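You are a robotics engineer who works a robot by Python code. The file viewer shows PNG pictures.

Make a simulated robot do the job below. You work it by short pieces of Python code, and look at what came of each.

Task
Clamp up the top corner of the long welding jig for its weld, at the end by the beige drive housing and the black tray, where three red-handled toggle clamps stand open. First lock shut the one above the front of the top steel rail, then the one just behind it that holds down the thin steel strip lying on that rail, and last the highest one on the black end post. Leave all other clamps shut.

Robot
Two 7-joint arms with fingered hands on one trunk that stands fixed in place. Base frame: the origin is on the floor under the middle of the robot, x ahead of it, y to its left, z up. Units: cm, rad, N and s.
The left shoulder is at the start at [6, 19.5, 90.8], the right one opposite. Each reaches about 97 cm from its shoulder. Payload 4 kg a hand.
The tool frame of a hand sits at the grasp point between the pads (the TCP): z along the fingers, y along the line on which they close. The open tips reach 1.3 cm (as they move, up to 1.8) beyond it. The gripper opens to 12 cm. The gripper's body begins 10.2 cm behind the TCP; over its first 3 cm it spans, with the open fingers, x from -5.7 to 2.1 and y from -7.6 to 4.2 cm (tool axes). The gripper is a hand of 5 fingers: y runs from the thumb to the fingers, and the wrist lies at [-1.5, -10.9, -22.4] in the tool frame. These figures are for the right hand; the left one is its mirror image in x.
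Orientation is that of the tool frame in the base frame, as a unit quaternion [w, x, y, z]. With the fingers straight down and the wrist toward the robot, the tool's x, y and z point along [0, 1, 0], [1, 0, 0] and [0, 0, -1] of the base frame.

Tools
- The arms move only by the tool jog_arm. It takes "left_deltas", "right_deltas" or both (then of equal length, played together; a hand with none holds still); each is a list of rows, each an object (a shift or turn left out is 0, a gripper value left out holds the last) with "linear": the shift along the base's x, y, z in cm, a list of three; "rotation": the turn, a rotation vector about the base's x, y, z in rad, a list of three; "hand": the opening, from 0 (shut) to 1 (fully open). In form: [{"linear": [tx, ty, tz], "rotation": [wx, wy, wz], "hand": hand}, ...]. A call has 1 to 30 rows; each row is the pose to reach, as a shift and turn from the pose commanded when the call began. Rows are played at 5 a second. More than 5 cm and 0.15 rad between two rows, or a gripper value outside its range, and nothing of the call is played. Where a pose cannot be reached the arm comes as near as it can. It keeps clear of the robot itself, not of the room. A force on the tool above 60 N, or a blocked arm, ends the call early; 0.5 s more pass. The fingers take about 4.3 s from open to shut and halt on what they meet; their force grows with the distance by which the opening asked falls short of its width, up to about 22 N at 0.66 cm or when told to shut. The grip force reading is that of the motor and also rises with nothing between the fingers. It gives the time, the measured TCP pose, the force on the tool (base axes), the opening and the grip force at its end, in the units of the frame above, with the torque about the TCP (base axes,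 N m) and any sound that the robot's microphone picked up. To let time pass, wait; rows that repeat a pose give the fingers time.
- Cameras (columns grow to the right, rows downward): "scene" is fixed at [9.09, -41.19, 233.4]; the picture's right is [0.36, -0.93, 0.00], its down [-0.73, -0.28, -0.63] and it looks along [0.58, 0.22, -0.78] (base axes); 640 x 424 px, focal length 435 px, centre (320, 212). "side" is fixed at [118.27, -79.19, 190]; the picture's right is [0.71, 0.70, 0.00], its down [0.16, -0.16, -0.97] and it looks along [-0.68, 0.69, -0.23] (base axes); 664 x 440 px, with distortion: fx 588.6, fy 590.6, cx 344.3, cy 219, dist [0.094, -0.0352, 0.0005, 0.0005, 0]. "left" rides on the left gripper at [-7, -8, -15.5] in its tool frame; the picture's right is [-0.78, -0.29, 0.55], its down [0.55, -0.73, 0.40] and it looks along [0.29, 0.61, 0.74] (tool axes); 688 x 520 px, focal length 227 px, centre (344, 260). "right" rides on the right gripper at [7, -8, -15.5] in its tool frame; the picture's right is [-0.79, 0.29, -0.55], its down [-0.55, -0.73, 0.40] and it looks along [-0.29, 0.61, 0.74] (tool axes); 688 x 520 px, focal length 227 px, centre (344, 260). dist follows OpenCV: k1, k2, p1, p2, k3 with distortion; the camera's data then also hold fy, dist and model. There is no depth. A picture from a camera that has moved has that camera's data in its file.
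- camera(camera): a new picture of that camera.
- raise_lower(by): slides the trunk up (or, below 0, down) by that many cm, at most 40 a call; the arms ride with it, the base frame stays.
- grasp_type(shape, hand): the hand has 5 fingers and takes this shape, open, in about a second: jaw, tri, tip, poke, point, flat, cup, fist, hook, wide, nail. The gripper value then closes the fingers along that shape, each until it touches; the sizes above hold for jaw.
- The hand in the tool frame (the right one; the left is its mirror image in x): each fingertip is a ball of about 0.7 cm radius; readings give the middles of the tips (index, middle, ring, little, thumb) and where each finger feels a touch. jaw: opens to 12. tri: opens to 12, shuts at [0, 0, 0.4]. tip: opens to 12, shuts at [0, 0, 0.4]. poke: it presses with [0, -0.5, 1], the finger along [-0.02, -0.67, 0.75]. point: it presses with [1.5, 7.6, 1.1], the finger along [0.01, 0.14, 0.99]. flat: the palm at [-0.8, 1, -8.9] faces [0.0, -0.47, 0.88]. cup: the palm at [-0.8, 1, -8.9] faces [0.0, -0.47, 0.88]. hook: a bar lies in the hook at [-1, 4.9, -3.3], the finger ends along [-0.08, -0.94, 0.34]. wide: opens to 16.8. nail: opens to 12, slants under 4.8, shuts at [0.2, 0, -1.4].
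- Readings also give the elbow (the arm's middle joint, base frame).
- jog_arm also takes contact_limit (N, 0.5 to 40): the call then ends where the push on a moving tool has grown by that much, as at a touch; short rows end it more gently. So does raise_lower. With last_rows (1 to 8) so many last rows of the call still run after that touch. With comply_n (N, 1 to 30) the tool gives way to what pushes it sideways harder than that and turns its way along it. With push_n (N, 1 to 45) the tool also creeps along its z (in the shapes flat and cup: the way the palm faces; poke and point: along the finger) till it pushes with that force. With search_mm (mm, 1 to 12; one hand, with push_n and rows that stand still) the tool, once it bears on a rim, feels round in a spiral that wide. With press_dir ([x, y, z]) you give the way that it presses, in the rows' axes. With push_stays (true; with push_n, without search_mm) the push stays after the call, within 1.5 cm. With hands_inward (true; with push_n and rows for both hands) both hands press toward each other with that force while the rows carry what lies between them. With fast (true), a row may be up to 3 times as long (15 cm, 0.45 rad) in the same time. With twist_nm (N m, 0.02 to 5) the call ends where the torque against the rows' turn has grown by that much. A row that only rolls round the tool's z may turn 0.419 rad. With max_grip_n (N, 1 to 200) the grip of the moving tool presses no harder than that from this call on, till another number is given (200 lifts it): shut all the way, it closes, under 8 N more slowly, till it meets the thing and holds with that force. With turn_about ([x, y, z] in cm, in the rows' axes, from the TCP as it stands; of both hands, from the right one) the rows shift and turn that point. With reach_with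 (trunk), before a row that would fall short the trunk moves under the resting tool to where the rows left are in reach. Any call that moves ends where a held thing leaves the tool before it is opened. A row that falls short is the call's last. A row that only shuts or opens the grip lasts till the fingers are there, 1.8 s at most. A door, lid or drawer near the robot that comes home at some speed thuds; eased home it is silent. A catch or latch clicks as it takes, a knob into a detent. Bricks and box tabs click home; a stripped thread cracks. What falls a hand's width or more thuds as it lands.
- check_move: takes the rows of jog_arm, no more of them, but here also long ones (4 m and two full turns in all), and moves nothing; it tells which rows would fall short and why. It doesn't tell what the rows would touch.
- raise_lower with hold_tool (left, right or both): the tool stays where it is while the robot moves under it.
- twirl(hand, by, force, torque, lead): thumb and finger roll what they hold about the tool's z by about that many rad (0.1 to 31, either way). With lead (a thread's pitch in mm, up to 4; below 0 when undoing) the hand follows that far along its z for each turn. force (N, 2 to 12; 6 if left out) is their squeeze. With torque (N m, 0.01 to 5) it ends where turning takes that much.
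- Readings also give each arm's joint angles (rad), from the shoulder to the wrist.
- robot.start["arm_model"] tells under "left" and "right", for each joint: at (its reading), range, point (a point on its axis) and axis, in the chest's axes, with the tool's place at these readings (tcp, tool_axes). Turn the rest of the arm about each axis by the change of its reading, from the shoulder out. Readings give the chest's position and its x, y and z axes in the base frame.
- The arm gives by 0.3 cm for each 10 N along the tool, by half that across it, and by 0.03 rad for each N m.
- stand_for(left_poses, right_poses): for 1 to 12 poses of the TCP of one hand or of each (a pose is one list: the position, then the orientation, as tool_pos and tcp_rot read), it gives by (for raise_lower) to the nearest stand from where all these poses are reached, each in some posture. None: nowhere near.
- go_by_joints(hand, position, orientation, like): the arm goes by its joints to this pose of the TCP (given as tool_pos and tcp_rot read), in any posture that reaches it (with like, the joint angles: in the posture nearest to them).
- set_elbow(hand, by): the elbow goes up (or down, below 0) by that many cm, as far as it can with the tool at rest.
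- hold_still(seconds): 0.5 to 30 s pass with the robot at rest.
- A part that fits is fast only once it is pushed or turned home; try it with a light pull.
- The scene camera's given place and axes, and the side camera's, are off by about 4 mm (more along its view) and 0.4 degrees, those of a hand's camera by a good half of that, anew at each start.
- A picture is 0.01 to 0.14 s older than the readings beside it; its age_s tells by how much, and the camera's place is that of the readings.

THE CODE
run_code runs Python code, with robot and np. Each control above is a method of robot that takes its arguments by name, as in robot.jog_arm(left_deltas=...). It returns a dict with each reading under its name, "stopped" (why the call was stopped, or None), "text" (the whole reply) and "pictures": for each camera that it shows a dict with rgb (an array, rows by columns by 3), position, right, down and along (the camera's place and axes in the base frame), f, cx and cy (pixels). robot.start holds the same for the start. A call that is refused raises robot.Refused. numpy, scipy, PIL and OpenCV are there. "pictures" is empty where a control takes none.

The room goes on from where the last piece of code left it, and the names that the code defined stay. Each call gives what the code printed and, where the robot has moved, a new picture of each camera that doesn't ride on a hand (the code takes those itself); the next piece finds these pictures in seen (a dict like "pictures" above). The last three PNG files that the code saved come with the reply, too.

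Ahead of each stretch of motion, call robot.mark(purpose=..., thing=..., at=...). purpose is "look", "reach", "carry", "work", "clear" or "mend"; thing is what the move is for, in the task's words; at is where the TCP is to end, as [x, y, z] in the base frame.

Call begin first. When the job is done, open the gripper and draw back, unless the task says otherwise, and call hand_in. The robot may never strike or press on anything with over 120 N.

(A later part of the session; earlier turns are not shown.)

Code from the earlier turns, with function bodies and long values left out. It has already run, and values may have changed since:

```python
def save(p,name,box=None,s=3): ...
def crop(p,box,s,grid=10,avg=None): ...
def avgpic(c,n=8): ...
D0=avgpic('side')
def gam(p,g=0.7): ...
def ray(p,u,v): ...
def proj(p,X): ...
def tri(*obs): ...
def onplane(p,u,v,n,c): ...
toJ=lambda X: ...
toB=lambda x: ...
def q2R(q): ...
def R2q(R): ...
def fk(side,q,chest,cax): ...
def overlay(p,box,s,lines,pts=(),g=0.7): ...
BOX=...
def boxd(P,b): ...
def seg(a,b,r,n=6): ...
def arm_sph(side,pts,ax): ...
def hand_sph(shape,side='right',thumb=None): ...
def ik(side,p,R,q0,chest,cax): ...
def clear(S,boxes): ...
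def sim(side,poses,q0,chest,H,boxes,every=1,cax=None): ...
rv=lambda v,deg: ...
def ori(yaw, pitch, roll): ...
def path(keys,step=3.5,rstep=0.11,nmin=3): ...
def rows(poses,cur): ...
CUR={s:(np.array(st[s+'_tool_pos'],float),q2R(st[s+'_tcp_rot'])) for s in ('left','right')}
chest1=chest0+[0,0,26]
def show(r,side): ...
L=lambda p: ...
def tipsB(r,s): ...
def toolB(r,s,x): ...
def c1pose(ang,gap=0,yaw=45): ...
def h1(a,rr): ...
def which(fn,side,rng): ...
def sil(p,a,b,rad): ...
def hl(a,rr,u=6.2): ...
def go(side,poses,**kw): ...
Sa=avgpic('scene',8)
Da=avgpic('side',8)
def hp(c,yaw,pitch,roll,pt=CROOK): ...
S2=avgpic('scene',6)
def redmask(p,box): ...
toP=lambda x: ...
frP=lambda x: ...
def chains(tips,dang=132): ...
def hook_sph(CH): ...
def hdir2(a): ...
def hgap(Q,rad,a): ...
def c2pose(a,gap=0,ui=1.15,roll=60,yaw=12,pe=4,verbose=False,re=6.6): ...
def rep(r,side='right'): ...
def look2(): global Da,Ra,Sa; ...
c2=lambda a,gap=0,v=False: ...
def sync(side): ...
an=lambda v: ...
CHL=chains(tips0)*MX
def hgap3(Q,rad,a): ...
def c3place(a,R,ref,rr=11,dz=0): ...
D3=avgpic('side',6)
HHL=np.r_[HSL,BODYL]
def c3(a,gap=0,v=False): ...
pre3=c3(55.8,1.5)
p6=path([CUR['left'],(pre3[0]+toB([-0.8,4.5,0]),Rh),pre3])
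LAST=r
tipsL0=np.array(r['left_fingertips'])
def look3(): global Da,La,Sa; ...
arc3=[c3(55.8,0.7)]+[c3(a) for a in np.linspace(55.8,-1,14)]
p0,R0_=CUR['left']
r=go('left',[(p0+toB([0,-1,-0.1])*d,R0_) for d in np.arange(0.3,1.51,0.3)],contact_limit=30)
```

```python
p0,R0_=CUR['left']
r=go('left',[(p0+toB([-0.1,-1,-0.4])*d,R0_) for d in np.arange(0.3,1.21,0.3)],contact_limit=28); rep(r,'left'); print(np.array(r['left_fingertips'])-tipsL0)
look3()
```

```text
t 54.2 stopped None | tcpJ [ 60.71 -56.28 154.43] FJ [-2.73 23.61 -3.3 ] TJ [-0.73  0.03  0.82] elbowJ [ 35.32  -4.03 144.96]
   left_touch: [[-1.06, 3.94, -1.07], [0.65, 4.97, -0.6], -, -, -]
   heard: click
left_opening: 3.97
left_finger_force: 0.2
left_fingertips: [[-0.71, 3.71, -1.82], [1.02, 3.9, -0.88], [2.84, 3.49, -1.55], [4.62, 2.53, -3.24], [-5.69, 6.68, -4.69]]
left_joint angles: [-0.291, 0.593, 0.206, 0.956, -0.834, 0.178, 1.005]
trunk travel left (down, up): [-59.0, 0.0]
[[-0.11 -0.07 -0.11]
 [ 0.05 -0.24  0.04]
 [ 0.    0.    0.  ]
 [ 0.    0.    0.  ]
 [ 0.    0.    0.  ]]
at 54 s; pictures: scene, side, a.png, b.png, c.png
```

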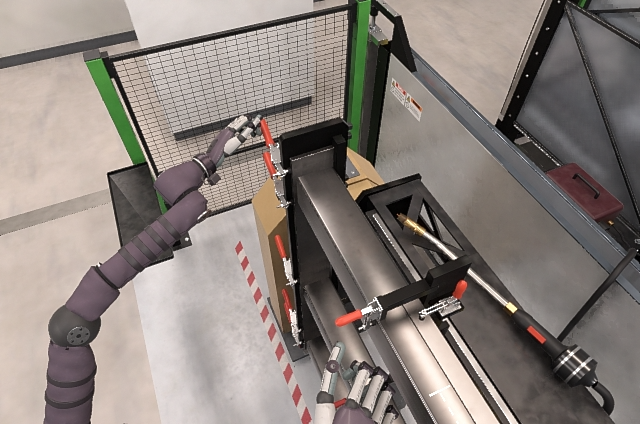

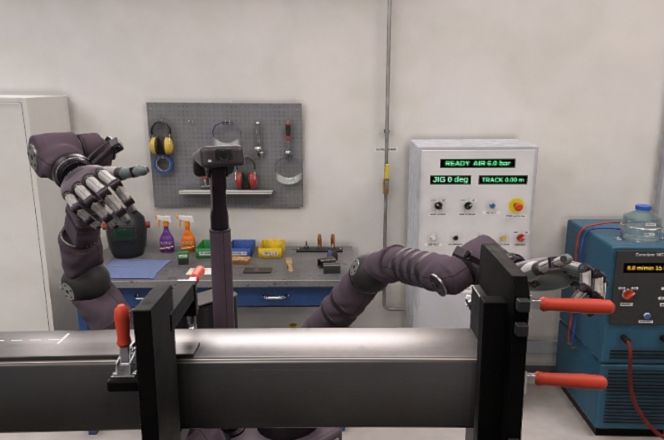

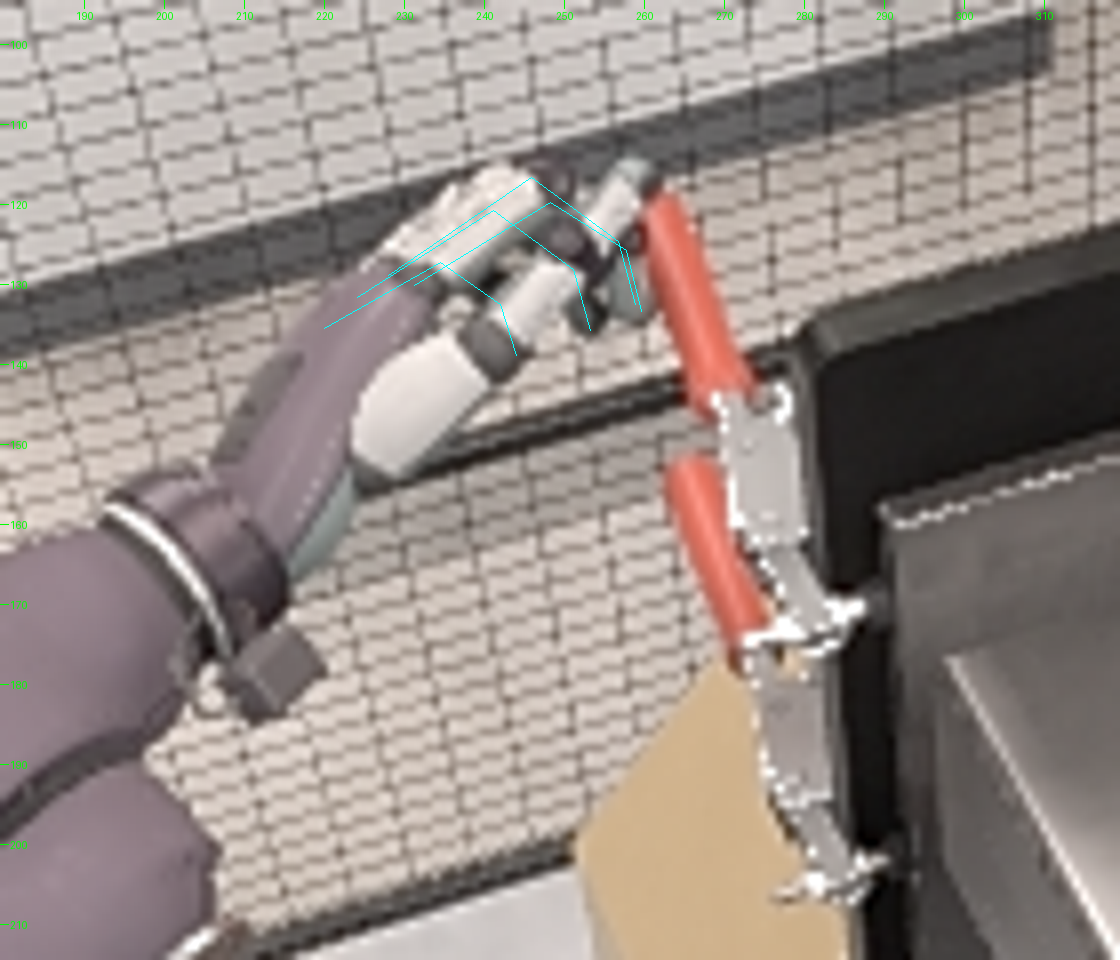

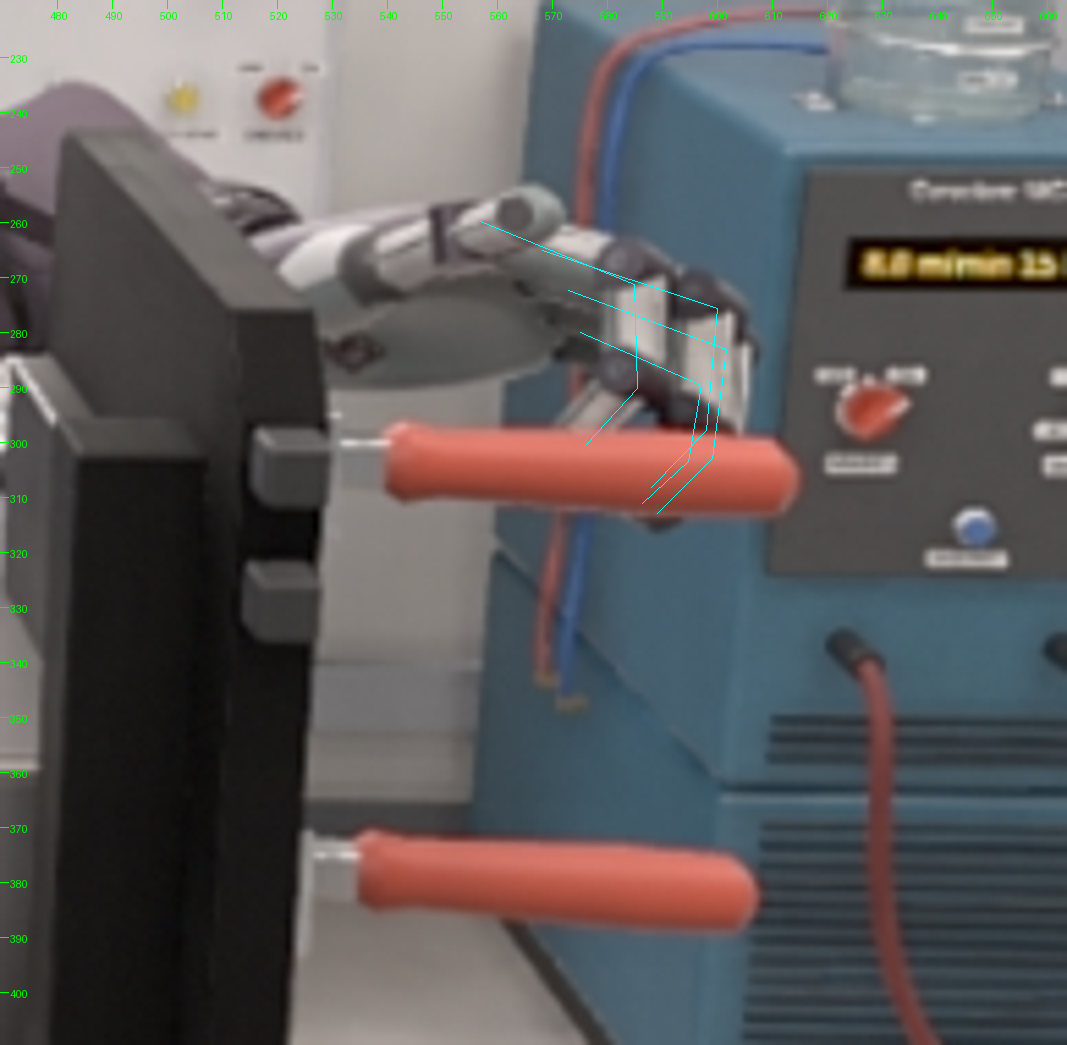

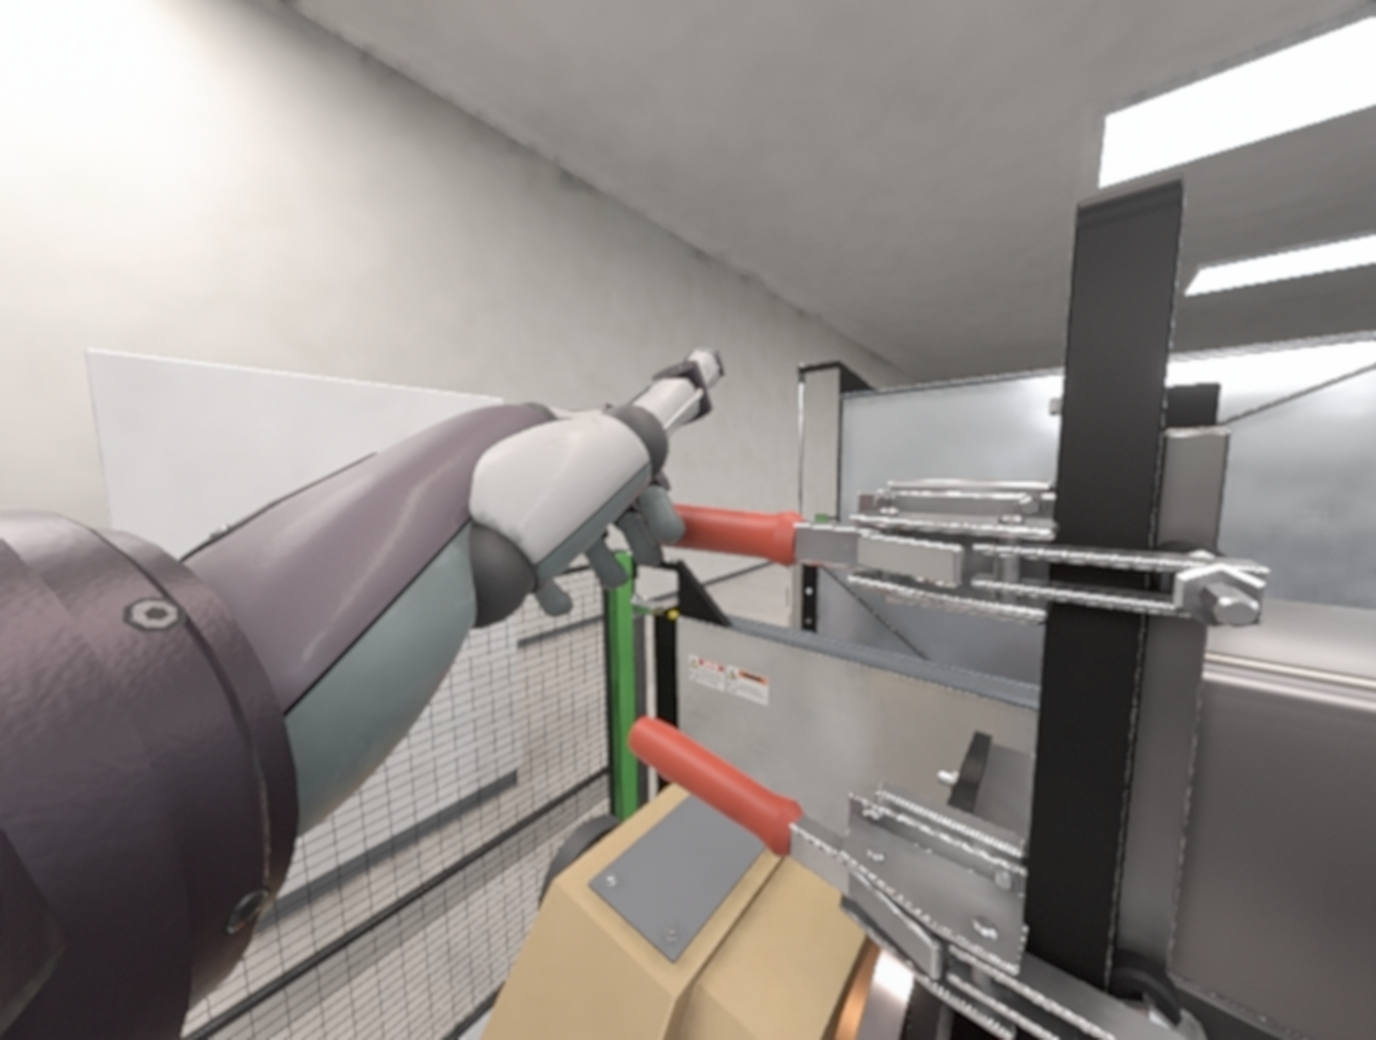

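```python
Sl,Dl=Sa,Da
p0,R0_=CUR['left']
p7=path([(p0,R0_),(p0+toB([-0.5,4.5,0.3]),ori(35,-23,-21)),(p0+toB([-6,21,-1]),ori(38,-5,-12))],step=3)
sim('left',p7,LAST['left_joint angles'],chest1,HHL,BOX,every=2)
c=robot.check_move(left_deltas=rows(p7,CUR['left'])); print(c['text'])
if 'every row is in reach' in c['text']:
    robot.mark(purpose='clear',thing='highest toggle clamp on the black end post',at=L(p7[-1][0]))
    r=go('left',p7)
    if r['stopped'] is None:
        robot.grasp_type(shape='jaw',hand='left')
        robot.mark(purpose='clear',thing='toggle clamp that holds down the thin steel strip',at=L(CUR['right'][0]))
        LAST=robot.grasp_type(shape='jaw',hand='right'); print(LAST['text'])
S4=avgpic('scene',6); D4=avgpic('side',6)
crop(gam(S4),(220,100,510,424),4).save('a.png'); save(gam(D4),'b.png',None,2)
for nm,(pa,pb,box) in dict(c1=(S2,S4,(330,305,362,328)),c2=(D3,D4,(110,300,132,350)),c3=(Dl,D4,(535,298,616,316)),post2=(D0,D4,(530,368,612,392))).items():
    print(nm,[np.argwhere(redmask(p,box)).mean(0) for p in (pa,pb)])
print('c3 tip',toJ(tri((S4,262.5,121),(D4,607.8,306))[0]),'neighbour',toJ(tri((S4,265.3,154),(D4,600.5,381.7))[0]))
```

```text
0 tcp [ 59.97 -56.82 153.65] wr [ 54. -33. 157.] el [ 36.  -4. 144.] q [-0.24  0.6   0.32  0.95 -0.83  0.23  0.93] e0.0 ('c3body', 10.8) ('c3body', 2.2)
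2 tcp [ 59.31 -52.22 153.86] wr [ 53. -28. 158.] el [ 35.   1. 147.] q [-0.2   0.45  0.31  1.13 -0.8   0.23  0.91] e0.0 ('c3body', 15.2) ('c3body', 4.2)
4 tcp [ 58.04 -47.07 153.74] wr [ 51. -24. 161.] el [ 33.   5. 148.] q [-0.16  0.31  0.35  1.26 -0.77  0.34  0.84] e0.0 ('c3body', 19.8) ('c3body', 6.7)
6 tcp [ 56.37 -41.98 153.36] wr [ 49. -20. 163.] el [ 31.   9. 150.] q [-0.15  0.19  0.38  1.34 -0.75  0.5   0.76] e0.0 ('c3body', 23.9) ('c3body', 9.8)
8 tcp [ 54.47 -37.62 152.73] wr [ 46. -18. 165.] el [ 29.  12. 150.] q [-0.16  0.09  0.39  1.42 -0.75  0.63  0.71] e0.0 ('c3body', 27.1) ('c3body', 12.7)
9 tcp [ 54.03 -36.76 152.56] wr [ 45. -17. 165.] el [ 29.  12. 150.] q [-0.16  0.07  0.39  1.43 -0.75  0.65  0.71] e0.0 ('c3body', 27.8) ('c3body', 13.4)
every row is in reach
left fingertips at the last pose, as now bent (base frame): [[66.3, 12.1, 156.1], [67.1, 13.4, 155.1], [66.7, 15.3, 154.9], [65.2, 17.6, 155.4], [66.7, 8.2, 161.4]]
t 57.5 stopped None | tcpJ [ 53.87 -36.7  152.65] FJ [-0.78 -0.78  0.2 ] TJ [-0.01 -0.02  0.  ] elbowJ [ 28.88  12.39 150.43]
clock: 59.4
left_tool_pos: [64.09, 12.04, 152.66]
left_tcp_rot: [0.29, 0.693, 0.654, 0.086]
left_ft_force: [-0.7, -0.1, -0.4]
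left_torque: [0.0, -0.04, 0.03]
left_opening: 11.27
left_finger_force: 0.1
left_shape: jaw
left_fingertips: [[-0.57, 6.64, 0.48], [1.08, 6.71, 0.37], [2.77, 6.77, -0.02], [4.29, 6.96, -1.89], [-0.19, -6.75, 0.1]]
left_joint angles: [-0.192, 0.066, 0.356, 1.44, -0.747, 0.648, 0.71]
left_elbow: [11.71, 29.16, 150.43]
right_tool_pos: [28.5, -35.99, 166.65]
right_tcp_rot: [0.048, 0.766, 0.515, 0.382]
right_ft_force: [-0.3, 0.3, 0.6]
right_torque: [-0.01, 0.01, 0.03]
right_opening: 11.07
right_finger_force: 0.1
right_shape: jaw
right_fingertips: [[0.62, 6.76, 0.39], [-1.13, 6.67, 0.32], [-2.75, 6.59, 0.01], [-4.26, 6.71, -1.78], [0.63, -6.16, 0.32]]
right_joint angles: [-0.017, -0.618, 0.222, 1.262, -0.291, 1.237, 0.541]
right_elbow: [-11.35, -29.64, 145.96]
trunk travel left (down, up): [-59.0, 0.0]
chest position: [0.09, -0.01, 116.77]
chest axes: [[1.0, 0.0, -0.0003], [0.0, 1.0, 0.0004], [0.0003, -0.0004, 1.0]]
c1 [array([317.87, 348.25]), array([317.89, 348.3 ])]
c2 [array([323.09, 120.89]), array([323.71, 120.88])]
c3 [array([304.78, 578.26]), array([304.76, 578.03])]
post2 [array([379.68, 570.5 ]), array([379.66, 570.43])]
c3 tip [ 66.33 -58.58 158.44] neighbour [ 66.51 -58.21 146.44]
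at 64 s; pictures: scene, side, a.png, b.png
```

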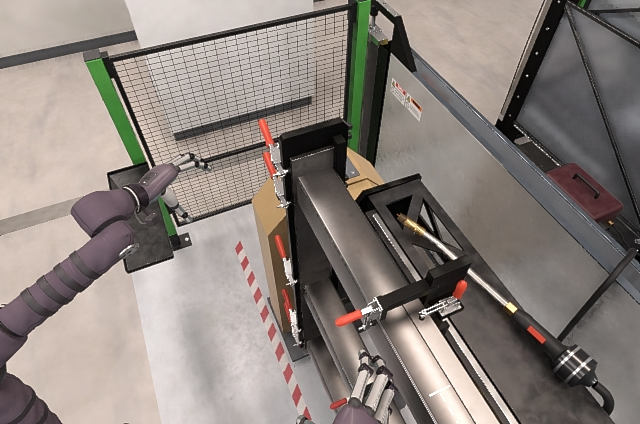

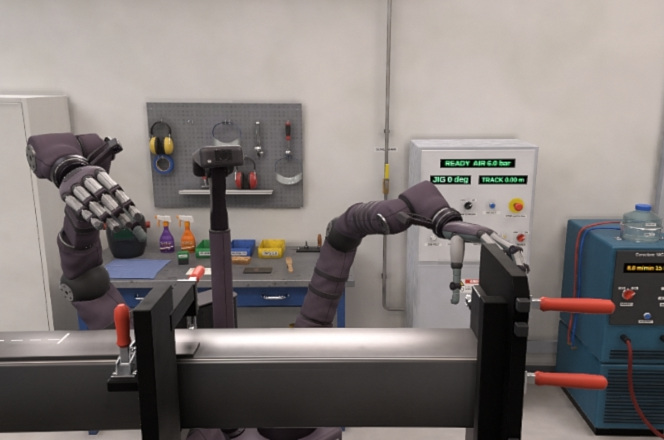

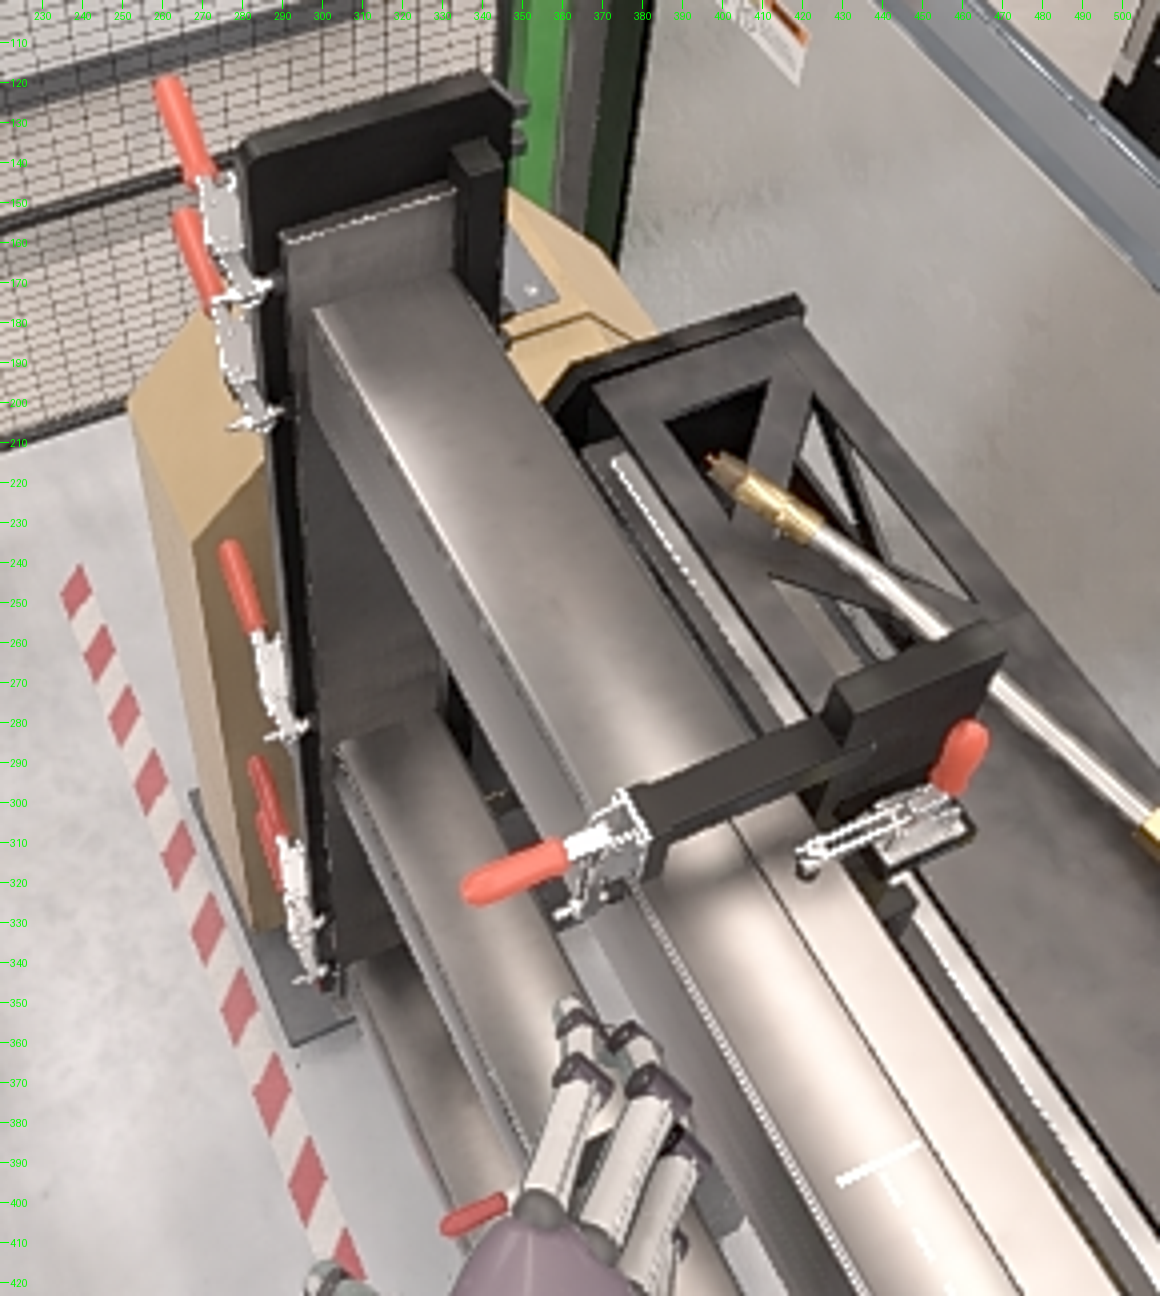

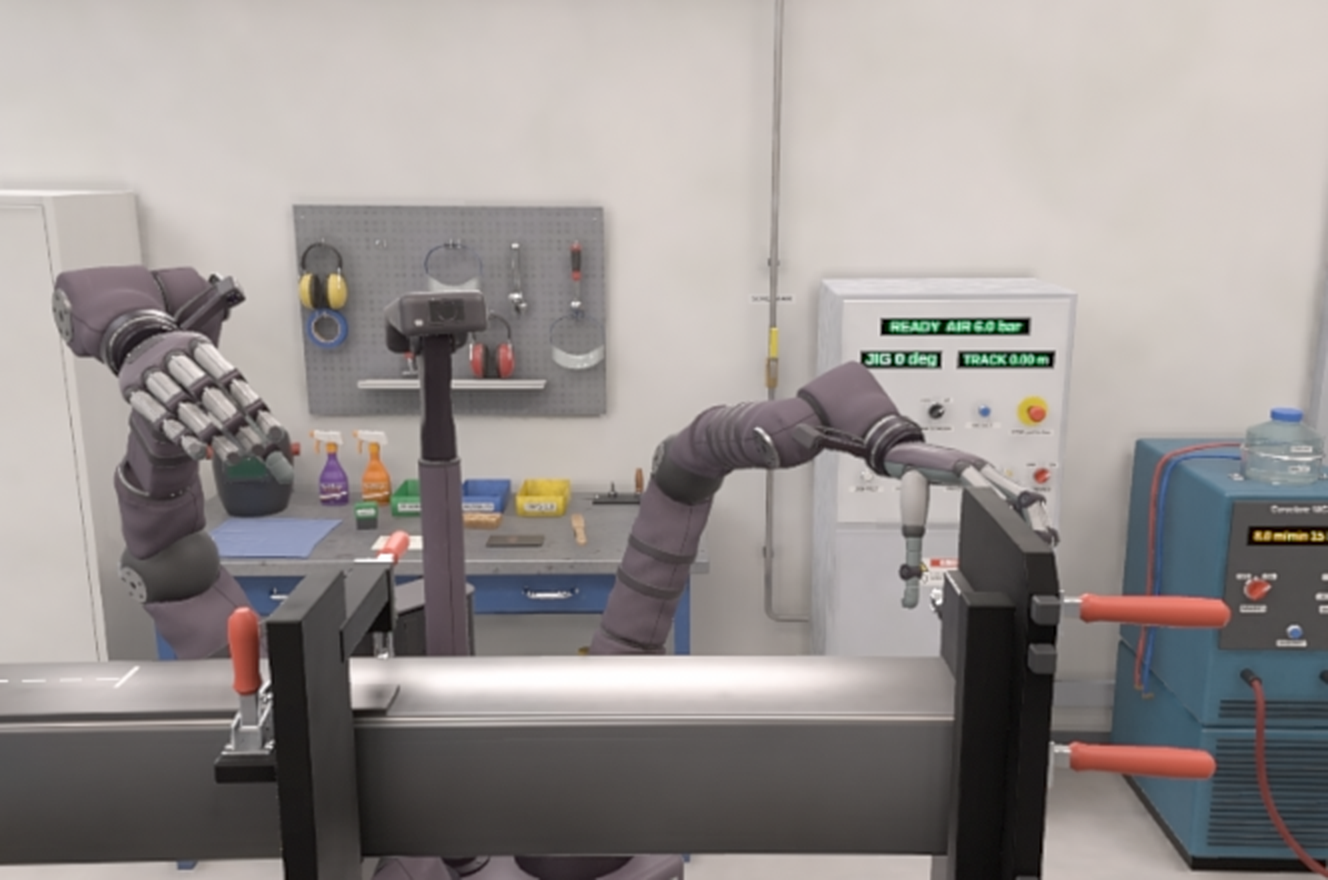

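Request:
hand_in()

```text
Handed in.
```

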